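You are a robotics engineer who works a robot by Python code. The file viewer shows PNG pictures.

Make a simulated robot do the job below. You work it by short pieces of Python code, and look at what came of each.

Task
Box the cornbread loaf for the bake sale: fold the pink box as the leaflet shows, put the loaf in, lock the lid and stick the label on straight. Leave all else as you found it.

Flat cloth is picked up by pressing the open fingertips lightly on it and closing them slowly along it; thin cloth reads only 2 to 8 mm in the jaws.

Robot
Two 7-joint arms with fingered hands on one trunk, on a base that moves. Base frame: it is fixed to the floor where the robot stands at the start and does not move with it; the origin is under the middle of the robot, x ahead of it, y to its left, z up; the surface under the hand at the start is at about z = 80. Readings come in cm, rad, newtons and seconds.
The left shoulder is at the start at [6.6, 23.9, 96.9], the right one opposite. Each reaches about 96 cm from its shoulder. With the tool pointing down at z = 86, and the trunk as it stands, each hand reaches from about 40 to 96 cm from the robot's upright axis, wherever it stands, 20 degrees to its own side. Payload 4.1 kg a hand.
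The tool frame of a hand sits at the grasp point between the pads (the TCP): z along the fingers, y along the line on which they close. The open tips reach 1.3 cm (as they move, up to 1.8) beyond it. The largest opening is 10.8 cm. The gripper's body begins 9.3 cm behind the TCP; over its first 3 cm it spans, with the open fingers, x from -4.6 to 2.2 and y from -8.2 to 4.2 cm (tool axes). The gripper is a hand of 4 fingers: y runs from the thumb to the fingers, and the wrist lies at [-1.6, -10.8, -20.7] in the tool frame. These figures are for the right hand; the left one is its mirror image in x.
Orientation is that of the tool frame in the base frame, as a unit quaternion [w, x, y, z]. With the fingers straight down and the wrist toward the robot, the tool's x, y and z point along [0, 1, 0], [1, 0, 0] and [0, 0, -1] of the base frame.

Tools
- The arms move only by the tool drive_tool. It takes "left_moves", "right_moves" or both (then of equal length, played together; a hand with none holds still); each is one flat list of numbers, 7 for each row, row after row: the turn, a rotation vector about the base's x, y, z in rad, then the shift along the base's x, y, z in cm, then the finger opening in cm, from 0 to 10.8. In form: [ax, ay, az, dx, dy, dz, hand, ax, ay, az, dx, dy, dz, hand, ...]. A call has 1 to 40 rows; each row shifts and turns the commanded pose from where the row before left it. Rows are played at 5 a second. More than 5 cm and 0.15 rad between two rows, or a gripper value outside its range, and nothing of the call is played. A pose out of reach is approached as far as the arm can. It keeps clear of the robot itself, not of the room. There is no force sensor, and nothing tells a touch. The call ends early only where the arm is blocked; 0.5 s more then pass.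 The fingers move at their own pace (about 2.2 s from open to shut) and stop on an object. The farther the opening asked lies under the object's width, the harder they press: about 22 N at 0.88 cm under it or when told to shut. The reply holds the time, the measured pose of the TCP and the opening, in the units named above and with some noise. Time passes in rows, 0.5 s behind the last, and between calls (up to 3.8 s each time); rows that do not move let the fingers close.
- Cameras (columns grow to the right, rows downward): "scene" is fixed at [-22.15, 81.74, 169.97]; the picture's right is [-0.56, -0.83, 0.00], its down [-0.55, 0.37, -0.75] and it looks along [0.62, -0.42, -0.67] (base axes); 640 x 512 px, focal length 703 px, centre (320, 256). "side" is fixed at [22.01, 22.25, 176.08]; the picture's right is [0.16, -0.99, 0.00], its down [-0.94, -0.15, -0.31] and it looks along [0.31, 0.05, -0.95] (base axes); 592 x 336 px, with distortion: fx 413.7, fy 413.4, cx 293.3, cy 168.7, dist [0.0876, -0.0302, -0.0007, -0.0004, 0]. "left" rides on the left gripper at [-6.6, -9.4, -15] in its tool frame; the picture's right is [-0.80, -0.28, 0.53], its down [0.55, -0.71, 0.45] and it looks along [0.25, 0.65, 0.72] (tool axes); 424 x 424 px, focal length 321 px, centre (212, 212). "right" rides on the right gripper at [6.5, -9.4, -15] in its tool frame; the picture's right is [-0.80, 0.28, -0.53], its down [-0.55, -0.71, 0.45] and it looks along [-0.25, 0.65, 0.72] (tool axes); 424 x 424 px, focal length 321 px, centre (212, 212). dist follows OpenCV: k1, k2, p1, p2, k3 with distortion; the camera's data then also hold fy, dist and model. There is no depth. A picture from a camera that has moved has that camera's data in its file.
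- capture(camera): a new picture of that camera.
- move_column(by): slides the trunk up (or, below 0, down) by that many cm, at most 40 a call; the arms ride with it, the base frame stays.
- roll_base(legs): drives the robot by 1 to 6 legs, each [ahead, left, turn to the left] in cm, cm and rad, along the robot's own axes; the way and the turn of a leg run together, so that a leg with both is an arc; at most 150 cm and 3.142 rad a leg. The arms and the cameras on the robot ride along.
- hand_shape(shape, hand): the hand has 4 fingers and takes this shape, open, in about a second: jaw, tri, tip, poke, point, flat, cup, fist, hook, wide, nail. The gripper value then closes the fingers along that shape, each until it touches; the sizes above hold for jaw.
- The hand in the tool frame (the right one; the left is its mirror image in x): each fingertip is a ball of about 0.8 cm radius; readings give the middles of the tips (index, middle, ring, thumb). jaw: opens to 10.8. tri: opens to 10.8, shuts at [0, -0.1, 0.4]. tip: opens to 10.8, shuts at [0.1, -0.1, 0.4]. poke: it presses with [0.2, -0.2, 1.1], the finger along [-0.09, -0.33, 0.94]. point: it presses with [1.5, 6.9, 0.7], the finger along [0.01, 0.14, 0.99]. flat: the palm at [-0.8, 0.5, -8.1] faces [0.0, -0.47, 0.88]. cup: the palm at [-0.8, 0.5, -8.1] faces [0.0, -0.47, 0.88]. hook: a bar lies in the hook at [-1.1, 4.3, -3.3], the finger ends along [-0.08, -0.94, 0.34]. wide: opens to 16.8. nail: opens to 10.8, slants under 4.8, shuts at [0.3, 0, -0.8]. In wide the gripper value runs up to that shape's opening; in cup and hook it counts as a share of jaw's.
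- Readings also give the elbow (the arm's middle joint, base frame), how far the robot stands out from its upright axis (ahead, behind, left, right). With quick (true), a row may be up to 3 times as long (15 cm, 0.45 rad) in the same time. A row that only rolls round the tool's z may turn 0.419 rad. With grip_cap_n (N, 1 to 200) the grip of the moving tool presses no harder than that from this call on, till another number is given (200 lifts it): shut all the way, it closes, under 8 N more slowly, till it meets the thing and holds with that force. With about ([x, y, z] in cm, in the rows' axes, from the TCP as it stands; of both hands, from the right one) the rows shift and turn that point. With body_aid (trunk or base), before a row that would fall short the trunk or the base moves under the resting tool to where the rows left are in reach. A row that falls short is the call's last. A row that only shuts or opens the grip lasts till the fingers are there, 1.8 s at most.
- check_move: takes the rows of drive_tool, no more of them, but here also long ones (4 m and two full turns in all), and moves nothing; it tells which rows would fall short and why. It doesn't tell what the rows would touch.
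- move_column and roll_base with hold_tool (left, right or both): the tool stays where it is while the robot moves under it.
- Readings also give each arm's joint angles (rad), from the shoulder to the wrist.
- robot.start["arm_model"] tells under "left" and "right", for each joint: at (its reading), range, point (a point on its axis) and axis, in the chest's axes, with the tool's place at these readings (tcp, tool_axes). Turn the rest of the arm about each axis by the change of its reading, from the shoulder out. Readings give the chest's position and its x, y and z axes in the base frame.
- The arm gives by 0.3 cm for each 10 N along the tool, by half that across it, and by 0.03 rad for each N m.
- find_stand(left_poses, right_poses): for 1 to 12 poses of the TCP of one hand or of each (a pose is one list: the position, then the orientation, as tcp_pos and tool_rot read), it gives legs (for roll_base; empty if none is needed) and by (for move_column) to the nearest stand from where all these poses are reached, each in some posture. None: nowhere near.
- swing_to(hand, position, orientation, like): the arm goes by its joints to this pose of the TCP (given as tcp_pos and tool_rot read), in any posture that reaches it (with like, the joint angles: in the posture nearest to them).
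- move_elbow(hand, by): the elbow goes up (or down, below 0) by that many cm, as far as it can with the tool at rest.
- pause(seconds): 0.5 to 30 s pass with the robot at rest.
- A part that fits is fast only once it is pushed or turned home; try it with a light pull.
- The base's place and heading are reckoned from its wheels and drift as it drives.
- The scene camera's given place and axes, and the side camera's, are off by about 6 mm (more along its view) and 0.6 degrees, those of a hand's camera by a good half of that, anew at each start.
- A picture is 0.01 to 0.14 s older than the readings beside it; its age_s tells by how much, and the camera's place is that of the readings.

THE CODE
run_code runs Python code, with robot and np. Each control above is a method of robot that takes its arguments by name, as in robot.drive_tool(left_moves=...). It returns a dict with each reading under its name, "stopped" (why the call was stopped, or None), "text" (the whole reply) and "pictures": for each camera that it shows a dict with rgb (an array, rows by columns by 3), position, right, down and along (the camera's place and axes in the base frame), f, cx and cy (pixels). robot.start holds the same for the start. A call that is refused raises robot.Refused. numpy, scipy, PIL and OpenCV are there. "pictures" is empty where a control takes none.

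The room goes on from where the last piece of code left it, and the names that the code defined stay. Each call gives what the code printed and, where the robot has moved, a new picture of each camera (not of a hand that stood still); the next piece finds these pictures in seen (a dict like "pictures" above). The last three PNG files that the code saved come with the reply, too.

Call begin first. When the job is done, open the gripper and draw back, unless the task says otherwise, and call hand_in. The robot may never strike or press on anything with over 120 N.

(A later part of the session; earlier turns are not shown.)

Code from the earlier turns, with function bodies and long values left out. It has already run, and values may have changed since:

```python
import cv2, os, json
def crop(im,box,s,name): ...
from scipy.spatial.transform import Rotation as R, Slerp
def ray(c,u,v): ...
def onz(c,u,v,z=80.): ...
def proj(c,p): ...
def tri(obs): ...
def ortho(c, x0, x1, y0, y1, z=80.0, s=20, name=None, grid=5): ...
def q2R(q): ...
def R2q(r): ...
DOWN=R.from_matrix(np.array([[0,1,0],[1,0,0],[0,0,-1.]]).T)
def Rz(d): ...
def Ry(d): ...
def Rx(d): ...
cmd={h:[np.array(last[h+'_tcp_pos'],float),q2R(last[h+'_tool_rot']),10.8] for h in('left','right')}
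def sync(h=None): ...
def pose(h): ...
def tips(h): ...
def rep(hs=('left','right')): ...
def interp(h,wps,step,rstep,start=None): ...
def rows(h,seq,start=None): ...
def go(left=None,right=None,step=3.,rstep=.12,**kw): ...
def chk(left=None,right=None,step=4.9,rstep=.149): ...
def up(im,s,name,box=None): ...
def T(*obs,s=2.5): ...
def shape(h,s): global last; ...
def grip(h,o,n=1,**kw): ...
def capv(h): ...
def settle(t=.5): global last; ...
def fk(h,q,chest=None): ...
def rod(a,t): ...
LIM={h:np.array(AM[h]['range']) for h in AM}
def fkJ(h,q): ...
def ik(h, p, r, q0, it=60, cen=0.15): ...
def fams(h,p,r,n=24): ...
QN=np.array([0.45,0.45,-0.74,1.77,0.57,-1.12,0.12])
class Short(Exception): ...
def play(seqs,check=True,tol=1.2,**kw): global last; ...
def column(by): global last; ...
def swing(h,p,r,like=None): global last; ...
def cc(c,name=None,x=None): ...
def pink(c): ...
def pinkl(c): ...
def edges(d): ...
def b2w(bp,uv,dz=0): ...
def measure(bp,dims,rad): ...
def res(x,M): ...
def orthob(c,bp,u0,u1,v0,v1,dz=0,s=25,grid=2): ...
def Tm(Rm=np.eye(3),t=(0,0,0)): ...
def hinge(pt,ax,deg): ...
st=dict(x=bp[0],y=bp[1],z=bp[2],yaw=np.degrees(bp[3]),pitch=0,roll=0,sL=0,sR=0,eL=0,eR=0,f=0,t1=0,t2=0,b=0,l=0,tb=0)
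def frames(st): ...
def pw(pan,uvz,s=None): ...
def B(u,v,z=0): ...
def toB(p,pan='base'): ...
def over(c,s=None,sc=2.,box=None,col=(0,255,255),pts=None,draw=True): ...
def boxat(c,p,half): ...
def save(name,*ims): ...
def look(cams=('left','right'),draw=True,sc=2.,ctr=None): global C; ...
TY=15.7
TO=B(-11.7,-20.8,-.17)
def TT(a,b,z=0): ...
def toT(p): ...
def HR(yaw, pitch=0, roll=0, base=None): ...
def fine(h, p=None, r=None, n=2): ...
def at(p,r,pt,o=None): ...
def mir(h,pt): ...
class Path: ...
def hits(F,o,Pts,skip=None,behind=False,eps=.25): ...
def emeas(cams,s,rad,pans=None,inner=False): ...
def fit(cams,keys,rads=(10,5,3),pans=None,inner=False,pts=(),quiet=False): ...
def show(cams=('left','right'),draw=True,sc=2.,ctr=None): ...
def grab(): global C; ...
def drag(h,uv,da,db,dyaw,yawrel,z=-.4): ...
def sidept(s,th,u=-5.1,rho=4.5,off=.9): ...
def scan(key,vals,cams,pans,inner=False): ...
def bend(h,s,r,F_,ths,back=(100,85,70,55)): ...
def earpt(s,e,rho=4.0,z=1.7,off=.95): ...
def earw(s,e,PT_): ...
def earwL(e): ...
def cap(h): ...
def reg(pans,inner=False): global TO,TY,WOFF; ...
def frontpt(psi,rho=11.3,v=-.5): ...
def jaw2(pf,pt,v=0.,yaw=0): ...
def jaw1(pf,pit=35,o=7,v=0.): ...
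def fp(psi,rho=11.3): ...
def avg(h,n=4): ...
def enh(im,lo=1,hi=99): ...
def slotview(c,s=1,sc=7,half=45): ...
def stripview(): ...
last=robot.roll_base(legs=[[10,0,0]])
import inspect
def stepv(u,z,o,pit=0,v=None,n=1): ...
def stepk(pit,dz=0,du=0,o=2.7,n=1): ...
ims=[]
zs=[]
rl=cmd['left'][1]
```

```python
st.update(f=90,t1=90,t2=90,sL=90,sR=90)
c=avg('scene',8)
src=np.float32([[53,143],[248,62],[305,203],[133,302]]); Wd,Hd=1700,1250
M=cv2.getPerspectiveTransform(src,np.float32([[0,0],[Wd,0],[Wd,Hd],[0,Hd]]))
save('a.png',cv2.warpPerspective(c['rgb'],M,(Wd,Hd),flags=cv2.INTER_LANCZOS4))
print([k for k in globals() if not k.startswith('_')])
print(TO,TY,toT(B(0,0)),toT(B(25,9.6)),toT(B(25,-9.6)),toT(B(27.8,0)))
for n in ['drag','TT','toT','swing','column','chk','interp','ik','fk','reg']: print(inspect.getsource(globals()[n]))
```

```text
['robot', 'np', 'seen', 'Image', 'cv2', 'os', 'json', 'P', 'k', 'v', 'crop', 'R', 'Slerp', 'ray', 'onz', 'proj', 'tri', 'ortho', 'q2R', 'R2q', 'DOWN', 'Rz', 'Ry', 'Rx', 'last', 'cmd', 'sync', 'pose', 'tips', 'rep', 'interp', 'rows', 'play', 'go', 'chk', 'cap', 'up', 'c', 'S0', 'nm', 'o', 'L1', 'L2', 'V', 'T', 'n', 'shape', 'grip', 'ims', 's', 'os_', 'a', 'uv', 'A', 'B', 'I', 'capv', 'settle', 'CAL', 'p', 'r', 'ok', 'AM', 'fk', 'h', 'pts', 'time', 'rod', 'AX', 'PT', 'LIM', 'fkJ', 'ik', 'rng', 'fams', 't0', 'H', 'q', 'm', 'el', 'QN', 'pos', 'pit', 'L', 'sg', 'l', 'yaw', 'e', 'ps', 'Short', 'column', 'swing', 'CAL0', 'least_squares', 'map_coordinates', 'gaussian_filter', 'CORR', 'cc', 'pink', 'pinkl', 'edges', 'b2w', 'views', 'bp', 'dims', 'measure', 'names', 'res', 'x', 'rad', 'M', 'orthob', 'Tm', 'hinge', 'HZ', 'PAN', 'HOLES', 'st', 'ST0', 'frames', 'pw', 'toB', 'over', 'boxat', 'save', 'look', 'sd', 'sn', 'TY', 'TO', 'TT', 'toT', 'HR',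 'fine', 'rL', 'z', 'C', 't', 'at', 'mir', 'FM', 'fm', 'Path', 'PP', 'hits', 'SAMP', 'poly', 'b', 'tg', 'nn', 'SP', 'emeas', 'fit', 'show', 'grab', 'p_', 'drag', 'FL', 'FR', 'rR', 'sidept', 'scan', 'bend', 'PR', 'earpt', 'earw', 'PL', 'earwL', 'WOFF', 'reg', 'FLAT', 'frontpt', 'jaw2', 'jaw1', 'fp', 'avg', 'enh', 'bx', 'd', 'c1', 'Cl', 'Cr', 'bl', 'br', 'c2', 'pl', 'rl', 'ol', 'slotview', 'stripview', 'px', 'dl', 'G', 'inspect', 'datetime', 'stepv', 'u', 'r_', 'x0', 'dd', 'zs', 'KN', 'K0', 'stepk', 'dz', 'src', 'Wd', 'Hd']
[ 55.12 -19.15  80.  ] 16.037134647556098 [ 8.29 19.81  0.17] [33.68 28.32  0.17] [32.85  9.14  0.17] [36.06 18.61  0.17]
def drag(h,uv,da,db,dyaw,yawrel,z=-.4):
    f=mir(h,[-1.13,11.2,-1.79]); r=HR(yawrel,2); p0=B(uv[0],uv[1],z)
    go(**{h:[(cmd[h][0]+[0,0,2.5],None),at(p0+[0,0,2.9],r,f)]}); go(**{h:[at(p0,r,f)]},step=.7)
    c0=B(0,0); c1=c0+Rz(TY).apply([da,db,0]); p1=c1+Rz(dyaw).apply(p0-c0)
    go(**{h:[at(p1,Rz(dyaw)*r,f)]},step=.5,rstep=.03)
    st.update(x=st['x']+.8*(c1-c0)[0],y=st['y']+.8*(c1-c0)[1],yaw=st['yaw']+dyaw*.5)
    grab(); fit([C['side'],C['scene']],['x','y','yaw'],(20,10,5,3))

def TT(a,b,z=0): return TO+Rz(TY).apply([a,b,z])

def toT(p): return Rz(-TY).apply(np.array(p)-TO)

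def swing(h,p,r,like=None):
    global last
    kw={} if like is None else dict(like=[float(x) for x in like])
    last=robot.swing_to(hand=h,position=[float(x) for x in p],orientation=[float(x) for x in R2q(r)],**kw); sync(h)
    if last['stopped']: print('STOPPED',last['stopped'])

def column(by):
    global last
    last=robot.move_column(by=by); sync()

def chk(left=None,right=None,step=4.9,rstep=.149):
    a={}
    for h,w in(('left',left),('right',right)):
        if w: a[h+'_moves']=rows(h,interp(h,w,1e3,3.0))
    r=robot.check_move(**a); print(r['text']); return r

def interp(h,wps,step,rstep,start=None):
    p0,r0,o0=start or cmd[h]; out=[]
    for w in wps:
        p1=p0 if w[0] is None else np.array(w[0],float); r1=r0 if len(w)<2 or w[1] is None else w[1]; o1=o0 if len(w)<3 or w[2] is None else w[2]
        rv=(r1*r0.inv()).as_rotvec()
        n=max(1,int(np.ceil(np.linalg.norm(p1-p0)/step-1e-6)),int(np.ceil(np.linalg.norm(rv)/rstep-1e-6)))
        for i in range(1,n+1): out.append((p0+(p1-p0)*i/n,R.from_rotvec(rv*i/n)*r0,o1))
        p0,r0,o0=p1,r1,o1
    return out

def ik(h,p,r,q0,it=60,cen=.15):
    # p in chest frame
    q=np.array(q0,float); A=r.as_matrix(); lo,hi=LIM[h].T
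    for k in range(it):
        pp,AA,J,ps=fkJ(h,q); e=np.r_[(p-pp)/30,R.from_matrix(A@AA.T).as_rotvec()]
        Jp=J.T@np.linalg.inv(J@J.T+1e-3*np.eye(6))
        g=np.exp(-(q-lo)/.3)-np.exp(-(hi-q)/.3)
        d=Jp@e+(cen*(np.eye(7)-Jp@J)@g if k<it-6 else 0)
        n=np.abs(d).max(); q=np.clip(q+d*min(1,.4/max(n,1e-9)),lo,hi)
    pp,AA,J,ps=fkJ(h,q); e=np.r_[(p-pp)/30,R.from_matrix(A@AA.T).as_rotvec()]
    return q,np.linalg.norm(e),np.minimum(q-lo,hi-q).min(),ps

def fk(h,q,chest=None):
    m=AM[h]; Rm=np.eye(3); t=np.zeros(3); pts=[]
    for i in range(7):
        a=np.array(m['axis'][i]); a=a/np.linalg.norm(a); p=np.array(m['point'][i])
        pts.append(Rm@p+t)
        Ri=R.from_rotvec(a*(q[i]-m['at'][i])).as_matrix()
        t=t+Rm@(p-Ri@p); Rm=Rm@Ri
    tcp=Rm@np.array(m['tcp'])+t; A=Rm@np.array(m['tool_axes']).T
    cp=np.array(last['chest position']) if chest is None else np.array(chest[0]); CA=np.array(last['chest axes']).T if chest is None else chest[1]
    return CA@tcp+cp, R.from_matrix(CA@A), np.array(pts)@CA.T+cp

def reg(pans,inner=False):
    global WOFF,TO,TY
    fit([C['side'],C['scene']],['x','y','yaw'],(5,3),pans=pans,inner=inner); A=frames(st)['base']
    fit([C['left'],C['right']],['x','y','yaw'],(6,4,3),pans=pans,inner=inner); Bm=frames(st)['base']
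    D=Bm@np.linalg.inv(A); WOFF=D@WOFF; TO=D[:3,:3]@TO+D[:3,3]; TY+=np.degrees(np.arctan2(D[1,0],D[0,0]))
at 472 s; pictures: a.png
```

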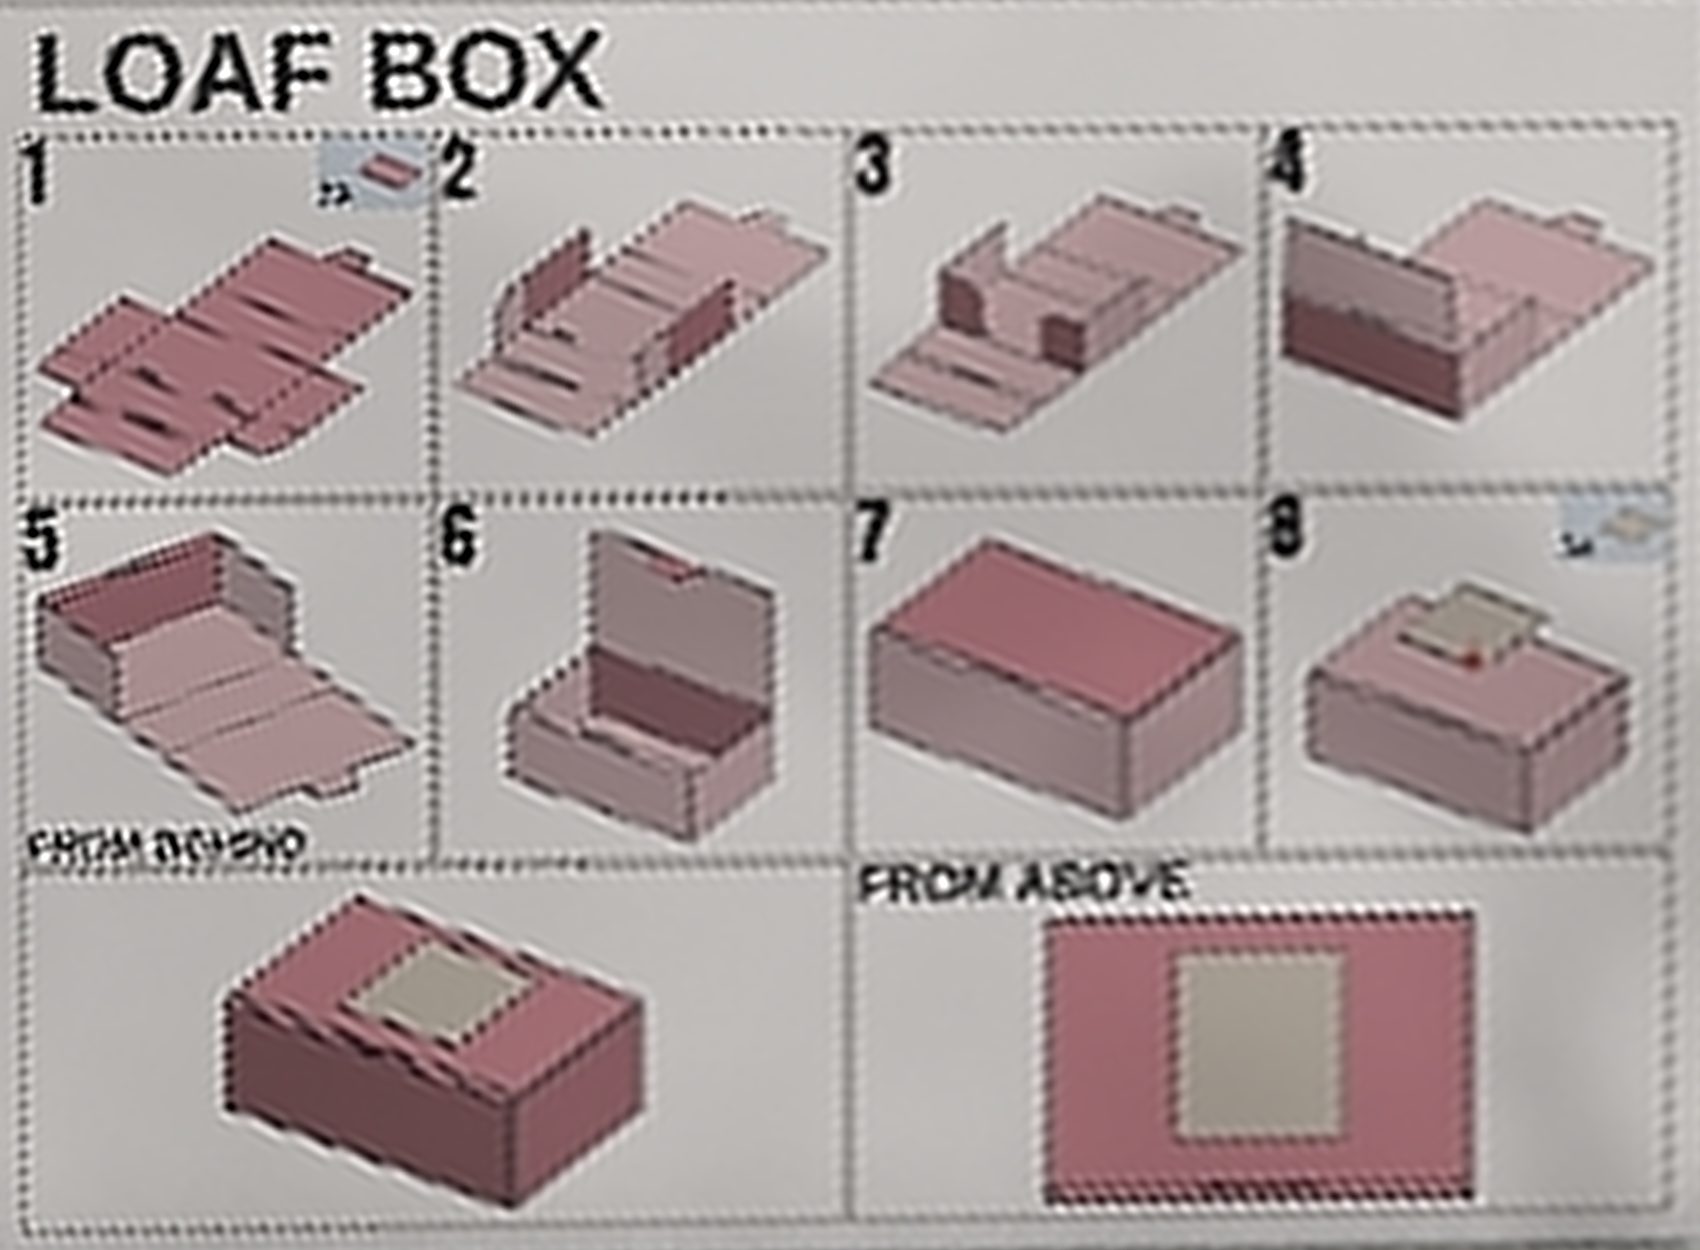

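```python
print(LIM['right'].round(2).tolist(), LIM['left'].round(2).tolist(), QN)
def lidpose(s,ul=23.0,v=-5.5,phi=0,psi=0,o=None,h='right'):
    F=frames(s)['lid']; X,Y,Z=F[:3,0],F[:3,1],F[:3,2]; sg=1 if h=='right' else -1
    y=-Z; z=sg*np.cos(np.radians(phi))*Y-np.sin(np.radians(phi))*X; x=np.cross(y,z)
    r=R.from_matrix(np.c_[x,y,z])*Rx(psi)
    return (pw('lid',(ul,v,-.085),s)-r.apply([0,0,.35]),r,o)
def follow(h,poses,q0=None,dch=(0,0,0)):
    q=np.array(last[h+'_joint angles']) if q0 is None else np.array(q0); cp=np.array(last['chest position'])+dch; CA=R.from_matrix(np.array(last['chest axes']).T); out=[]
    for w in poses:
        q,e,m,ps=ik(h,CA.inv().apply(w[0]-cp),CA.inv()*w[1],q); out.append((q.copy(),e,m,CA.apply(ps[3])+cp))
    return out
for dch in [(0,0,0),(8,0,0),(8,0,-10)]:
  for phi in (-15,0,20,40):
    ps=[lidpose(dict(st,b=b_,l=l_),phi=phi) for b_,l_ in [(90,20),(70,15),(45,10),(20,0),(45,10),(70,15),(90,20),(90,50),(88,78)]]
    o=follow('right',ps,dch=np.array(dch))
    print(dch,phi,[('%.2f'%m if e<.01 else 'X') for q,e,m,el in o], o[3][0].round(2),o[3][3].round(0), o[-1][0].round(2),o[-1][3].round(0))
```

```text
[[-1.15, 2.97], [-0.4, 2.57], [-2.57, 2.57], [0.03, 2.51], [-2.86, 2.86], [-2.01, 2.01], [-3.0, 3.0]] [[-1.15, 2.97], [-0.4, 2.57], [-2.57, 2.57], [0.03, 2.51], [-2.86, 2.86], [-2.01, 2.01], [-3.0, 3.0]] [ 0.45  0.45 -0.74  1.77  0.57 -1.12  0.12]
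(0, 0, 0) -15 ['0.52', '0.56', 'X', 'X', 'X', '0.53', '0.51', 'X', 'X'] [ 1.15  0.06 -0.29  0.1   1.67 -1.05  1.03] [ 38. -18. 116.] [ 0.77  0.01  0.87  0.49  1.57 -2.01 -1.32] [ 30. -23. 104.]
(0, 0, 0) 0 ['0.64', '0.70', 'X', 'X', 'X', 'X', 'X', 'X', 'X'] [ 1.11  0.11 -0.43  0.28  1.62 -1.21  1.06] [ 38. -20. 115.] [ 2.97 -0.4   0.11  0.03  2.68 -2.01 -3.  ] [  4.   9. 155.]
(0, 0, 0) 20 ['0.87', '0.90', 'X', 'X', 'X', '0.82', '0.85', '0.63', '0.45'] [ 1.11  0.17 -0.66  0.43  1.58 -1.4   1.03] [ 38. -22. 115.] [ 0.51  0.12  0.15  0.77  2.22 -1.56 -1.66] [ 24. -27.  98.]
(0, 0, 0) 40 ['0.78', '0.93', 'X', 'X', 'X', '0.96', '0.79', '0.89', '0.90'] [ 1.14  0.23 -0.85  0.59  1.59 -1.58  0.95] [ 39. -23. 116.] [ 0.46  0.5  -1.11  1.19  0.53  1.01  0.4 ] [ 20. -38.  99.]
(8, 0, 0) -15 ['0.57', '0.66', '0.74', 'X', '0.68', '0.65', '0.56', '0.31', 'X'] [ 0.99  0.12 -0.32  0.39  1.58 -1.04  1.16] [ 44. -22. 111.] [ 0.86  0.14  0.73  0.03  1.55 -2.01 -1.67] [ 42. -27. 107.]
(8, 0, 0) 0 ['0.72', '0.84', '0.81', 'X', 'X', 'X', 'X', 'X', 'X'] [ 1.08  0.12 -0.43  0.28  1.62 -1.21  1.03] [ 46. -20. 114.] [ 2.97  0.26  0.47  0.03  2.86 -2.01 -3.  ] [ 14. -12. 170.]
(8, 0, 0) 20 ['0.72', '0.89', '0.85', 'X', 'X', 'X', 'X', 'X', 'X'] [ 1.17  0.1  -0.61  0.21  1.62 -1.41  0.88] [ 47. -18. 117.] [ 2.97 -0.4  -1.39  0.03  1.43 -1.36 -3.  ] [ 14.  11. 152.]
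(8, 0, 0) 40 ['0.54', '0.79', '0.79', 'X', 'X', 'X', 'X', 'X', 'X'] [ 1.27  0.05 -0.82  0.12  1.6  -1.57  0.7 ] [ 47. -15. 119.] [ 2.97  0.57 -0.39  0.03  2.27 -2.01 -3.  ] [ 13. -21. 172.]
(8, 0, -10) -15 ['0.65', '0.80', '0.93', '0.81', '0.92', '0.80', '0.64', '0.51', '0.18'] [ 0.96  0.41 -0.8   0.97  1.85 -0.87  1.61] [ 44. -32. 102.] [ 0.56  0.16 -0.03  0.91  2.45 -1.83 -1.21] [ 33. -28.  89.]
(8, 0, -10) 0 ['0.75', '0.82', '0.97', 'X', '0.85', '0.82', '0.75', '0.62', '0.46'] [ 1.1   0.21 -0.42  0.54  1.57 -1.29  1.28] [ 46. -24. 105.] [ 0.37  0.18 -0.01  1.25  2.38 -1.55 -1.24] [ 27. -30.  86.]
(8, 0, -10) 20 ['0.51', '0.72', '0.94', 'X', '0.89', '0.72', '0.50', '0.62', '0.57'] [ 1.2   0.2  -0.56  0.46  1.58 -1.5   1.1 ] [ 48. -22. 109.] [ 0.17  0.19 -0.03  1.59  2.29 -1.18 -1.33] [ 19. -31.  83.]
(8, 0, -10) 40 ['0.38', '0.66', '0.85', 'X', 'X', 'X', 'X', 'X', 'X'] [ 1.31  0.15 -0.72  0.33  1.59 -1.65  0.88] [ 48. -18. 112.] [ 2.97 -0.4  -1.02  0.03  1.77 -2.01 -3.  ] [ 13.  11. 142.]
at 472 s; pictures: none, as the robot has not moved
```

```python
STF=dict(st)
def tilted(al,lift=0,**kw):
    s=dict(STF,**kw); piv=pw('base',(-6.37,0,-.17),STF); Rm=Rz(STF['yaw'])*Ry(-al)
    o=piv+[0,0,lift]+Rm.apply([6.37,0,.17]); s.update(x=o[0],y=o[1],z=o[2],pitch=-al); return s
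def wallpose(s,v=4.,z=5.,o=None,pit=0):
    return (pw('base',(-5.57,v,z),s),R.from_matrix(frames(s)['base'][:3,:3])*Ry(-pit)*DOWN,o)
o=follow('left',[wallpose(tilted(a_)) for a_ in (0,0,0,15,30,50)],QN)
for q,e,m,el in o: print(q.round(2),round(e,3),round(m,2),el.round(0))
qL=o[2][0]
go(right=[(B(-4,-22,20),HR(20,10),4.5)])
go(left=[(B(-6,8,18),None,4.5)])
swing('left',B(-5.57,4,14),HR(0,0),like=qL)
shape('left','jaw'); grip('left',4.5,2)
fine('left',B(-5.57,4,11),HR(0,0))
rep(); grab(); fit([C['left'],C['scene'],C['side']],['x','y','yaw'],rads=(6,4,3),inner=False); show()
```

```text
[ 0.38  0.16 -0.82  1.78 -0.21 -1.63  1.13] 0.0 0.38 [18. 27. 95.]
[ 0.42  0.23 -0.89  1.8  -0.14 -1.64  1.22] 0.0 0.37 [20. 29. 96.]
[ 0.46  0.27 -0.94  1.81 -0.09 -1.65  1.29] 0.0 0.36 [21. 30. 97.]
[ 0.32  0.23 -0.99  1.8  -0.49 -1.53  1.31] 0.0 0.48 [16. 29. 94.]
[ 0.19  0.2  -1.02  1.7  -0.89 -1.36  1.42] 0.0 0.6 [11. 28. 93.]
[ 0.11  0.19 -1.05  1.48 -1.38 -1.28  1.76] 0.0 0.59 [ 7. 28. 92.]
left pos [51.38  5.09 91.33] err [0.12 0.34 0.16] rerr [-0.07 -0.09  0.07] open 4.64 j [ 0.5   0.24 -0.86  1.92 -0.08 -1.8   1.2 ]
right pos [ 59.15 -20.19 100.2 ] err [ 0.26 -0.04  0.03] rerr [ 0.14 -0.04 -0.14] open 4.48 j [ 0.53  0.83 -0.56  2.05  0.76 -1.1   0.37]
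fit n 411 med 0.20 {'x': 57.45, 'y': 2.22, 'yaw': 13.11} table [ 8.15 19.9 ]
at 482 s; pictures: scene, right, left, side, a.png, b.png
```

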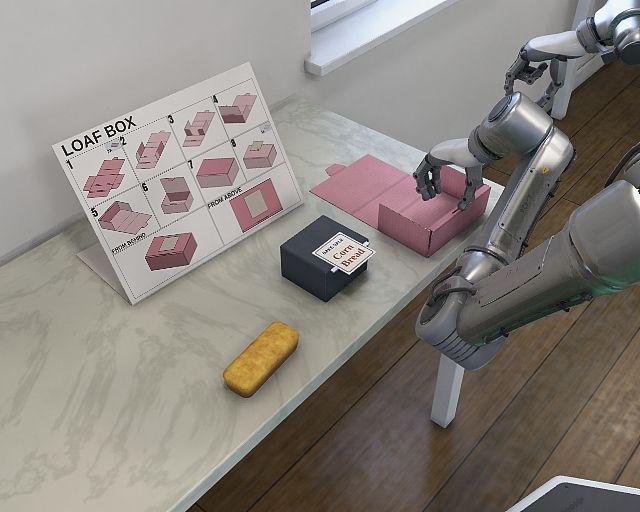

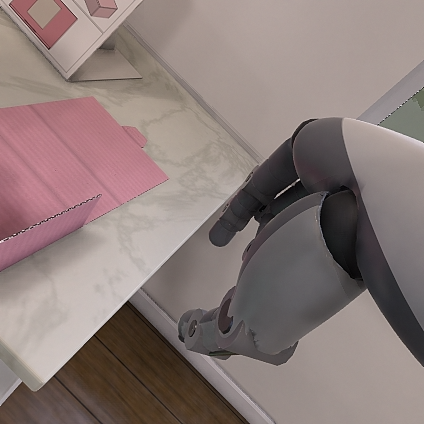

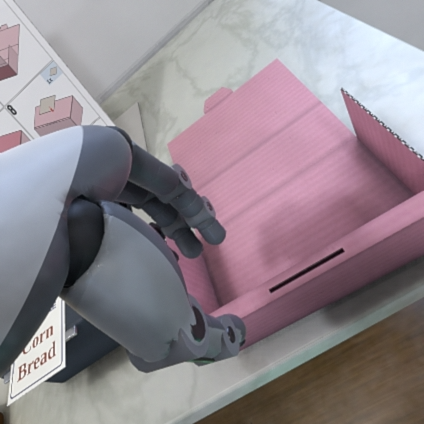

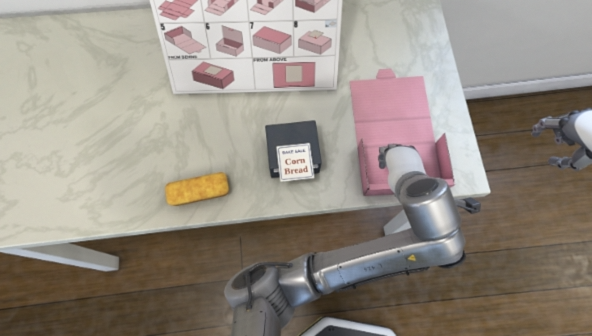

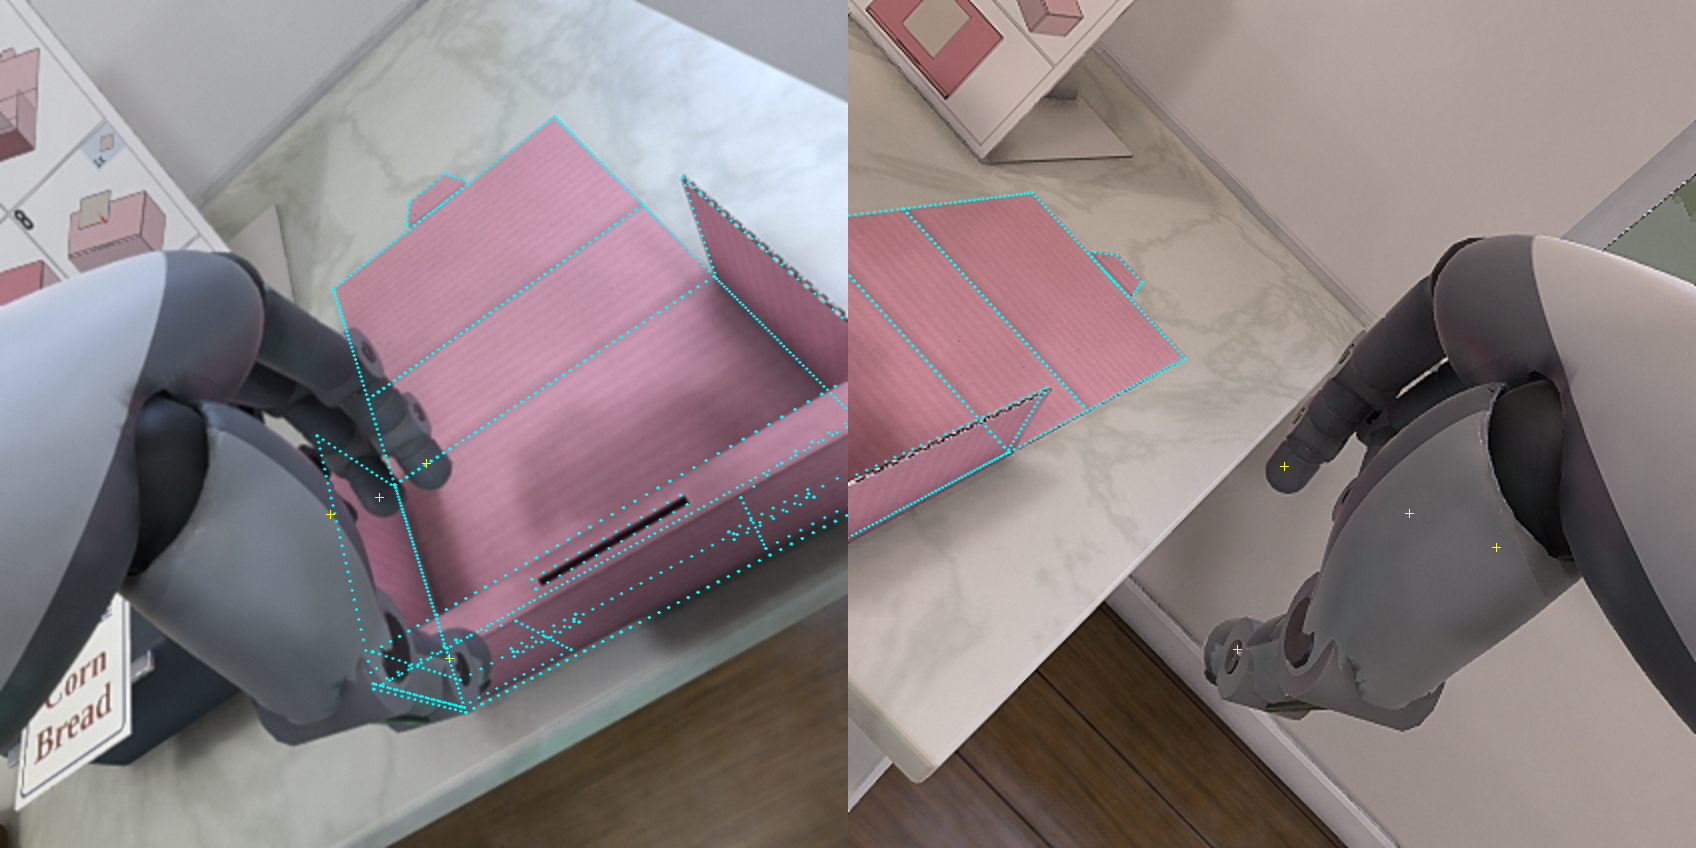

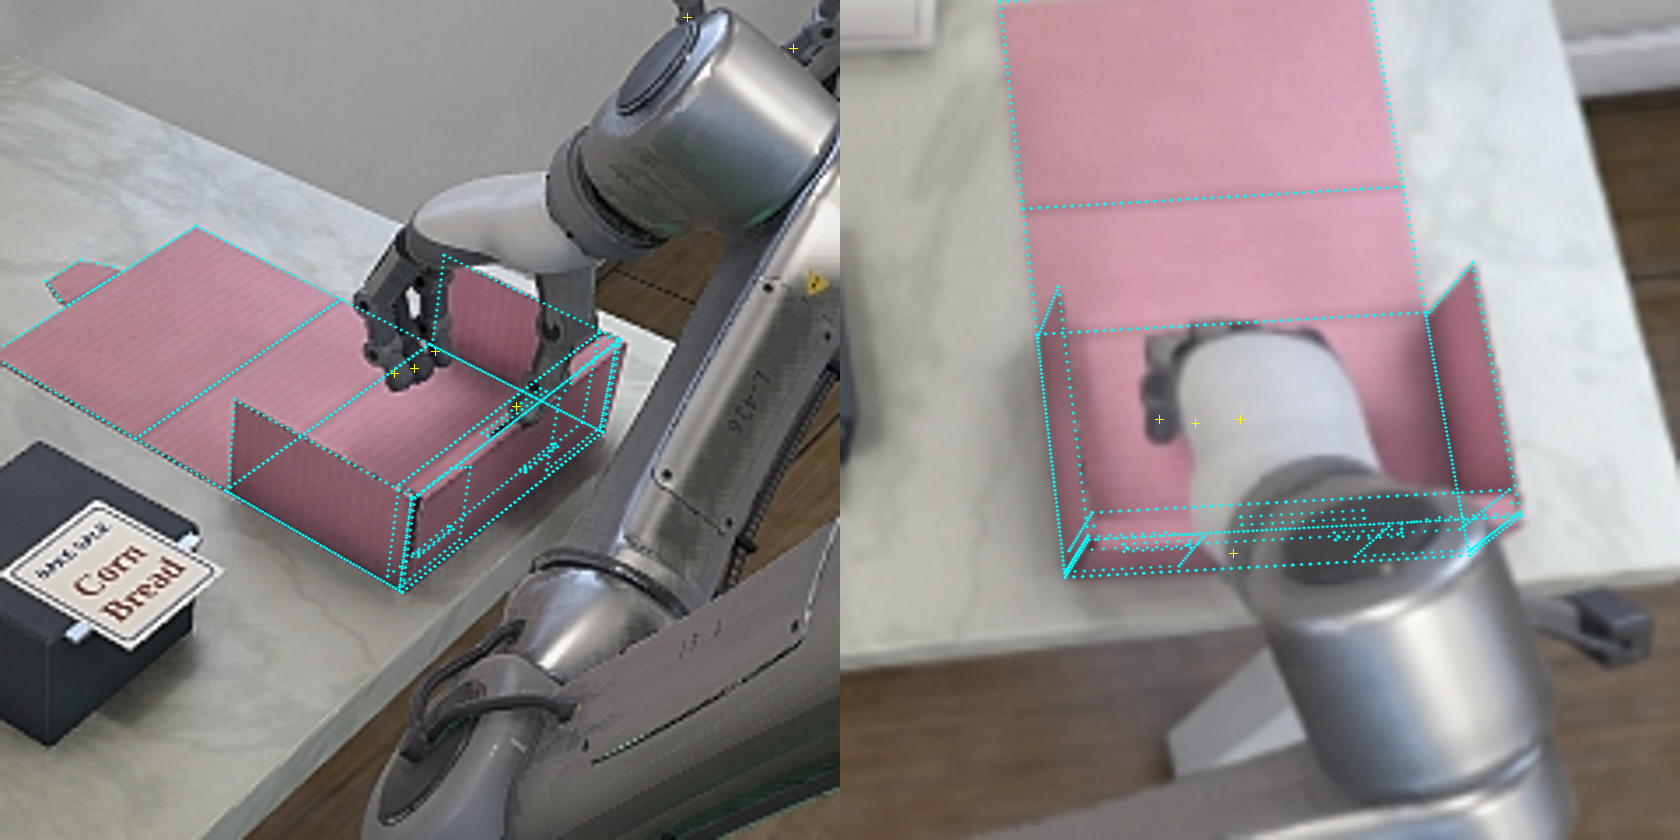

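```python
STF=dict(st)
go(left=[wallpose(st,o=4.5)],step=1.5); fine('left')
grip('left',0,1,grip_cap_n=10); grip('left',0,2)
print(last['left_opening'],toB(tips('left')))
go(left=[wallpose(tilted(a_,lift=.3*min(1,a_/5))) for a_ in (5,10,15)],step=.5,rstep=.04)
st.update(tilted(15,.3))
rep(); grab(); show()
save('c.png',over(robot.start['pictures']['scene'],sc=8,box=(290,215,390,295),draw=False),over(avg('scene'),sc=8,box=(290,215,390,295),draw=False))
```

```text
0.47 [[-4.49  3.11  4.53]
 [-4.43  4.96  4.73]
 [-4.44  6.79  5.03]
 [-7.09  4.    4.7 ]]
left pos [49.77  4.71 85.49] err [-0.02  0.17 -0.01] rerr [-0.27  0.08  0.04] open 0.48 j [ 0.37  0.29 -1.06  1.83 -0.43 -1.57  1.38]
right pos [ 59.17 -20.25 100.09] err [ 0.28 -0.1  -0.08] rerr [ 0.14 -0.04 -0.14] open 4.48 j [ 0.53  0.83 -0.56  2.05  0.76 -1.1   0.37]
at 490 s; pictures: scene, left, side, a.png, b.png, c.png
```

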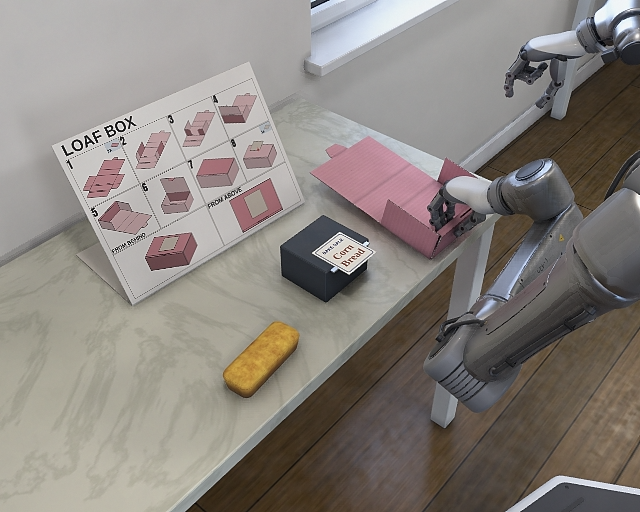

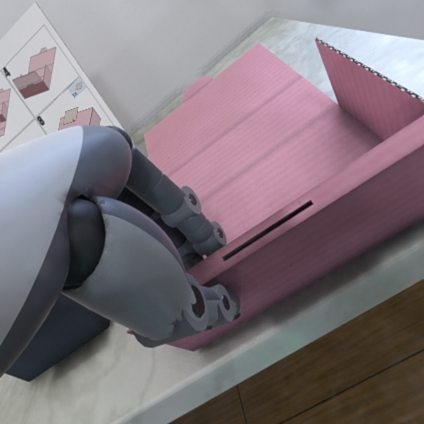

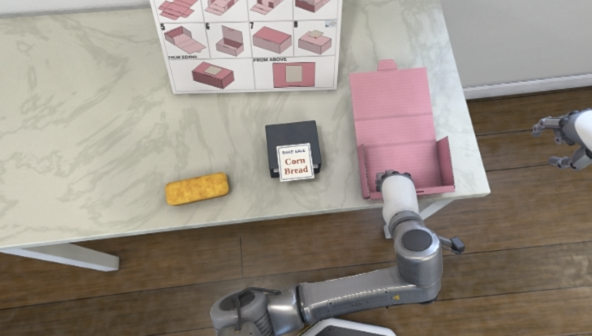

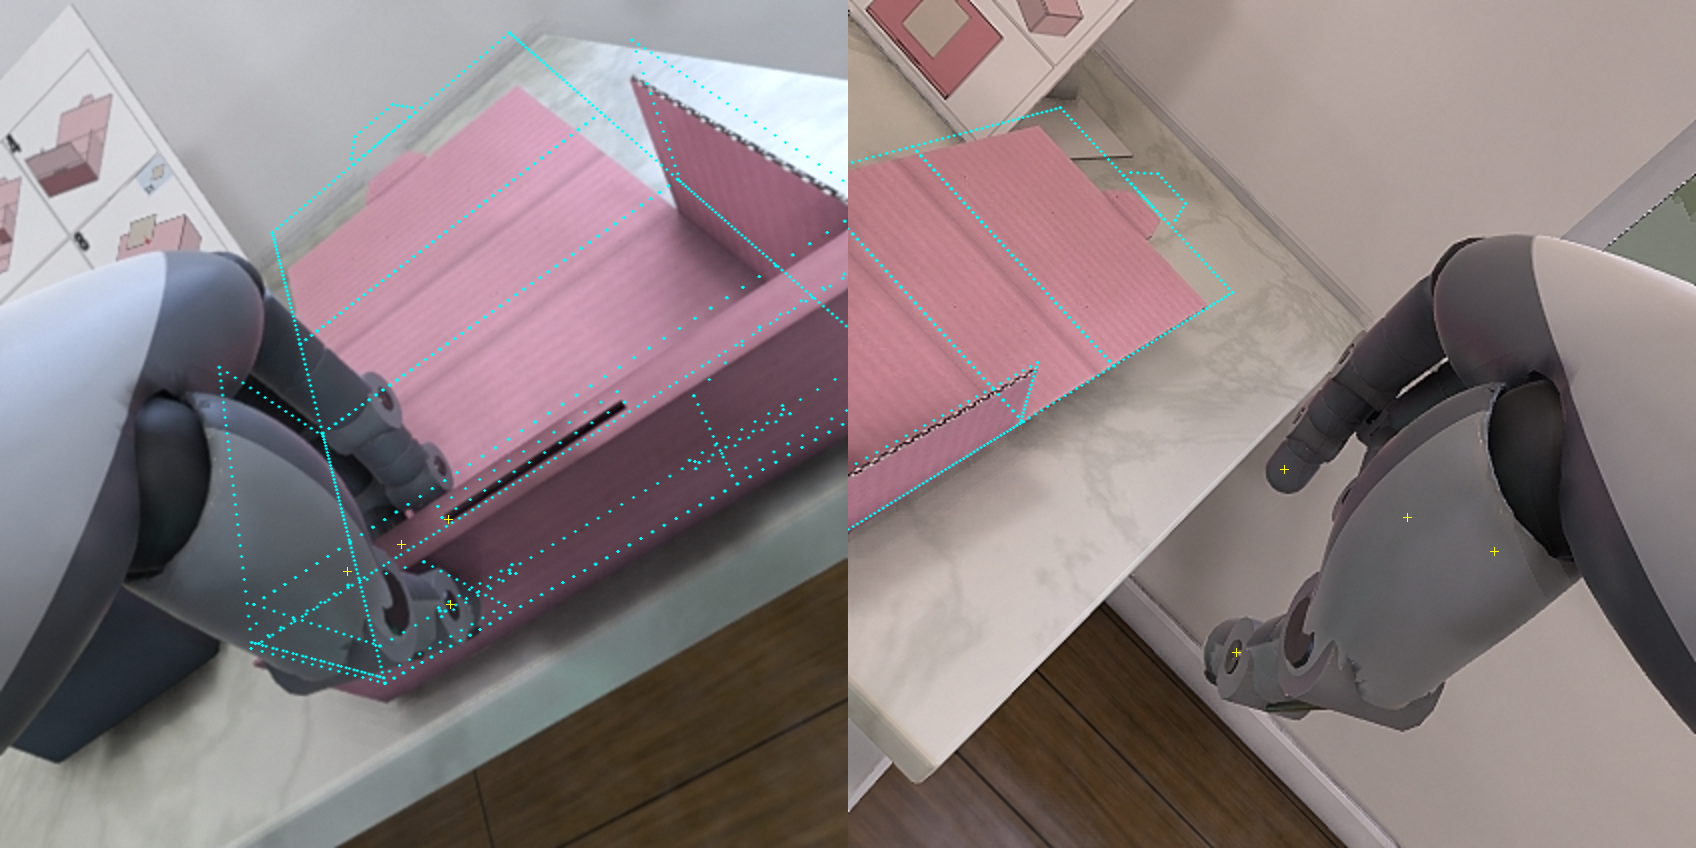

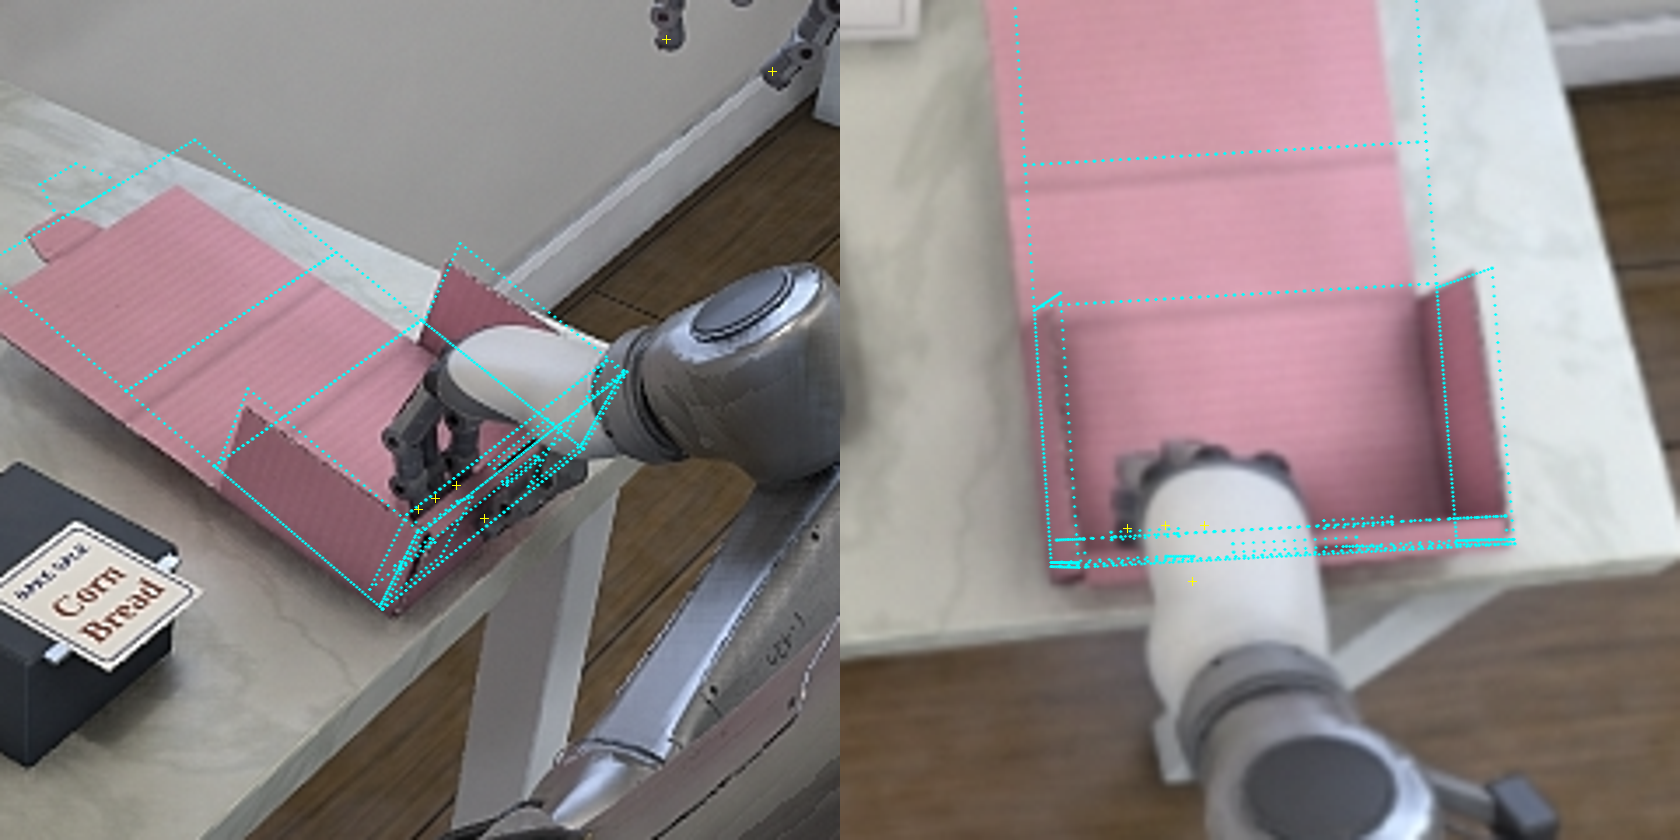

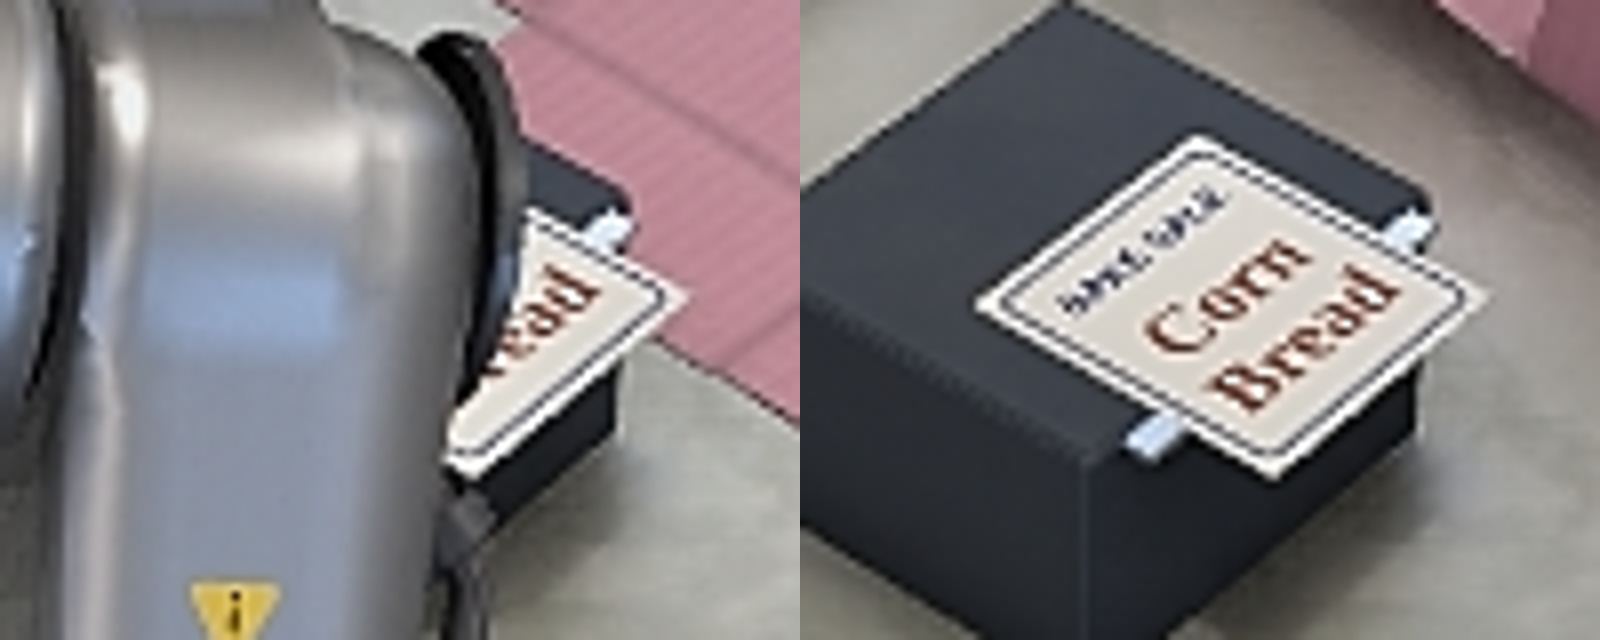

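```python
STF['x']+=1.2*np.cos(np.radians(13)); STF['y']+=1.2*np.sin(np.radians(13))
go(left=[wallpose(tilted(a_,lift=.7)) for a_ in (20,30,40,50,56)],step=.7,rstep=.06)
st.update(tilted(51,.4))
grab(); fit([C['left'],C['right'],C['scene'],C['side']],['x','y','z','yaw','pitch','roll','b','l'],rads=(16,10,5,3))
shape('right','jaw')
w=lidpose(st,phi=20,v=-16,o=6.)
o=follow('right',[w,lidpose(st,phi=20)]); print([(q.round(2),round(e,3),round(m,2)) for q,e,m,el in o]); print(toB(pose('right')[0]),pose('right')[0],w[0])
rep(); show()
```

```text
fit n 515 med 0.34 {'x': 55.68, 'y': 1.44, 'z': 85.16, 'yaw': 12.18, 'pitch': -51.77, 'roll': 1.12, 'b': -0.67, 'l': -1.05} table [ 6.23 19.64]
[(array([ 1.23,  0.37, -0.37,  0.36,  1.6 , -1.4 ,  0.56]), np.float64(0.004), np.float64(0.33)), (array([ 1.08,  0.41, -0.63,  0.9 ,  1.7 , -1.18,  0.94]), np.float64(0.0), np.float64(0.81))]
[ 10.99 -21.74  10.57] [ 59.17 -20.25 100.07] [ 73.71 -11.36 102.83]
left pos [47.72  4.09 84.35] err [-0.05  0.02  0.1 ] rerr [-0.2   0.22 -0.51] open 0.59 j [ 0.32  0.3  -1.33  1.44 -1.25 -1.53  1.91]
right pos [ 59.17 -20.25 100.07] err [ 0.28 -0.1  -0.1 ] rerr [ 0.14 -0.04 -0.14] open 10.32 j [ 0.53  0.83 -0.56  2.04  0.76 -1.1   0.37]
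at 494 s; pictures: scene, right, left, side, a.png, b.png
```

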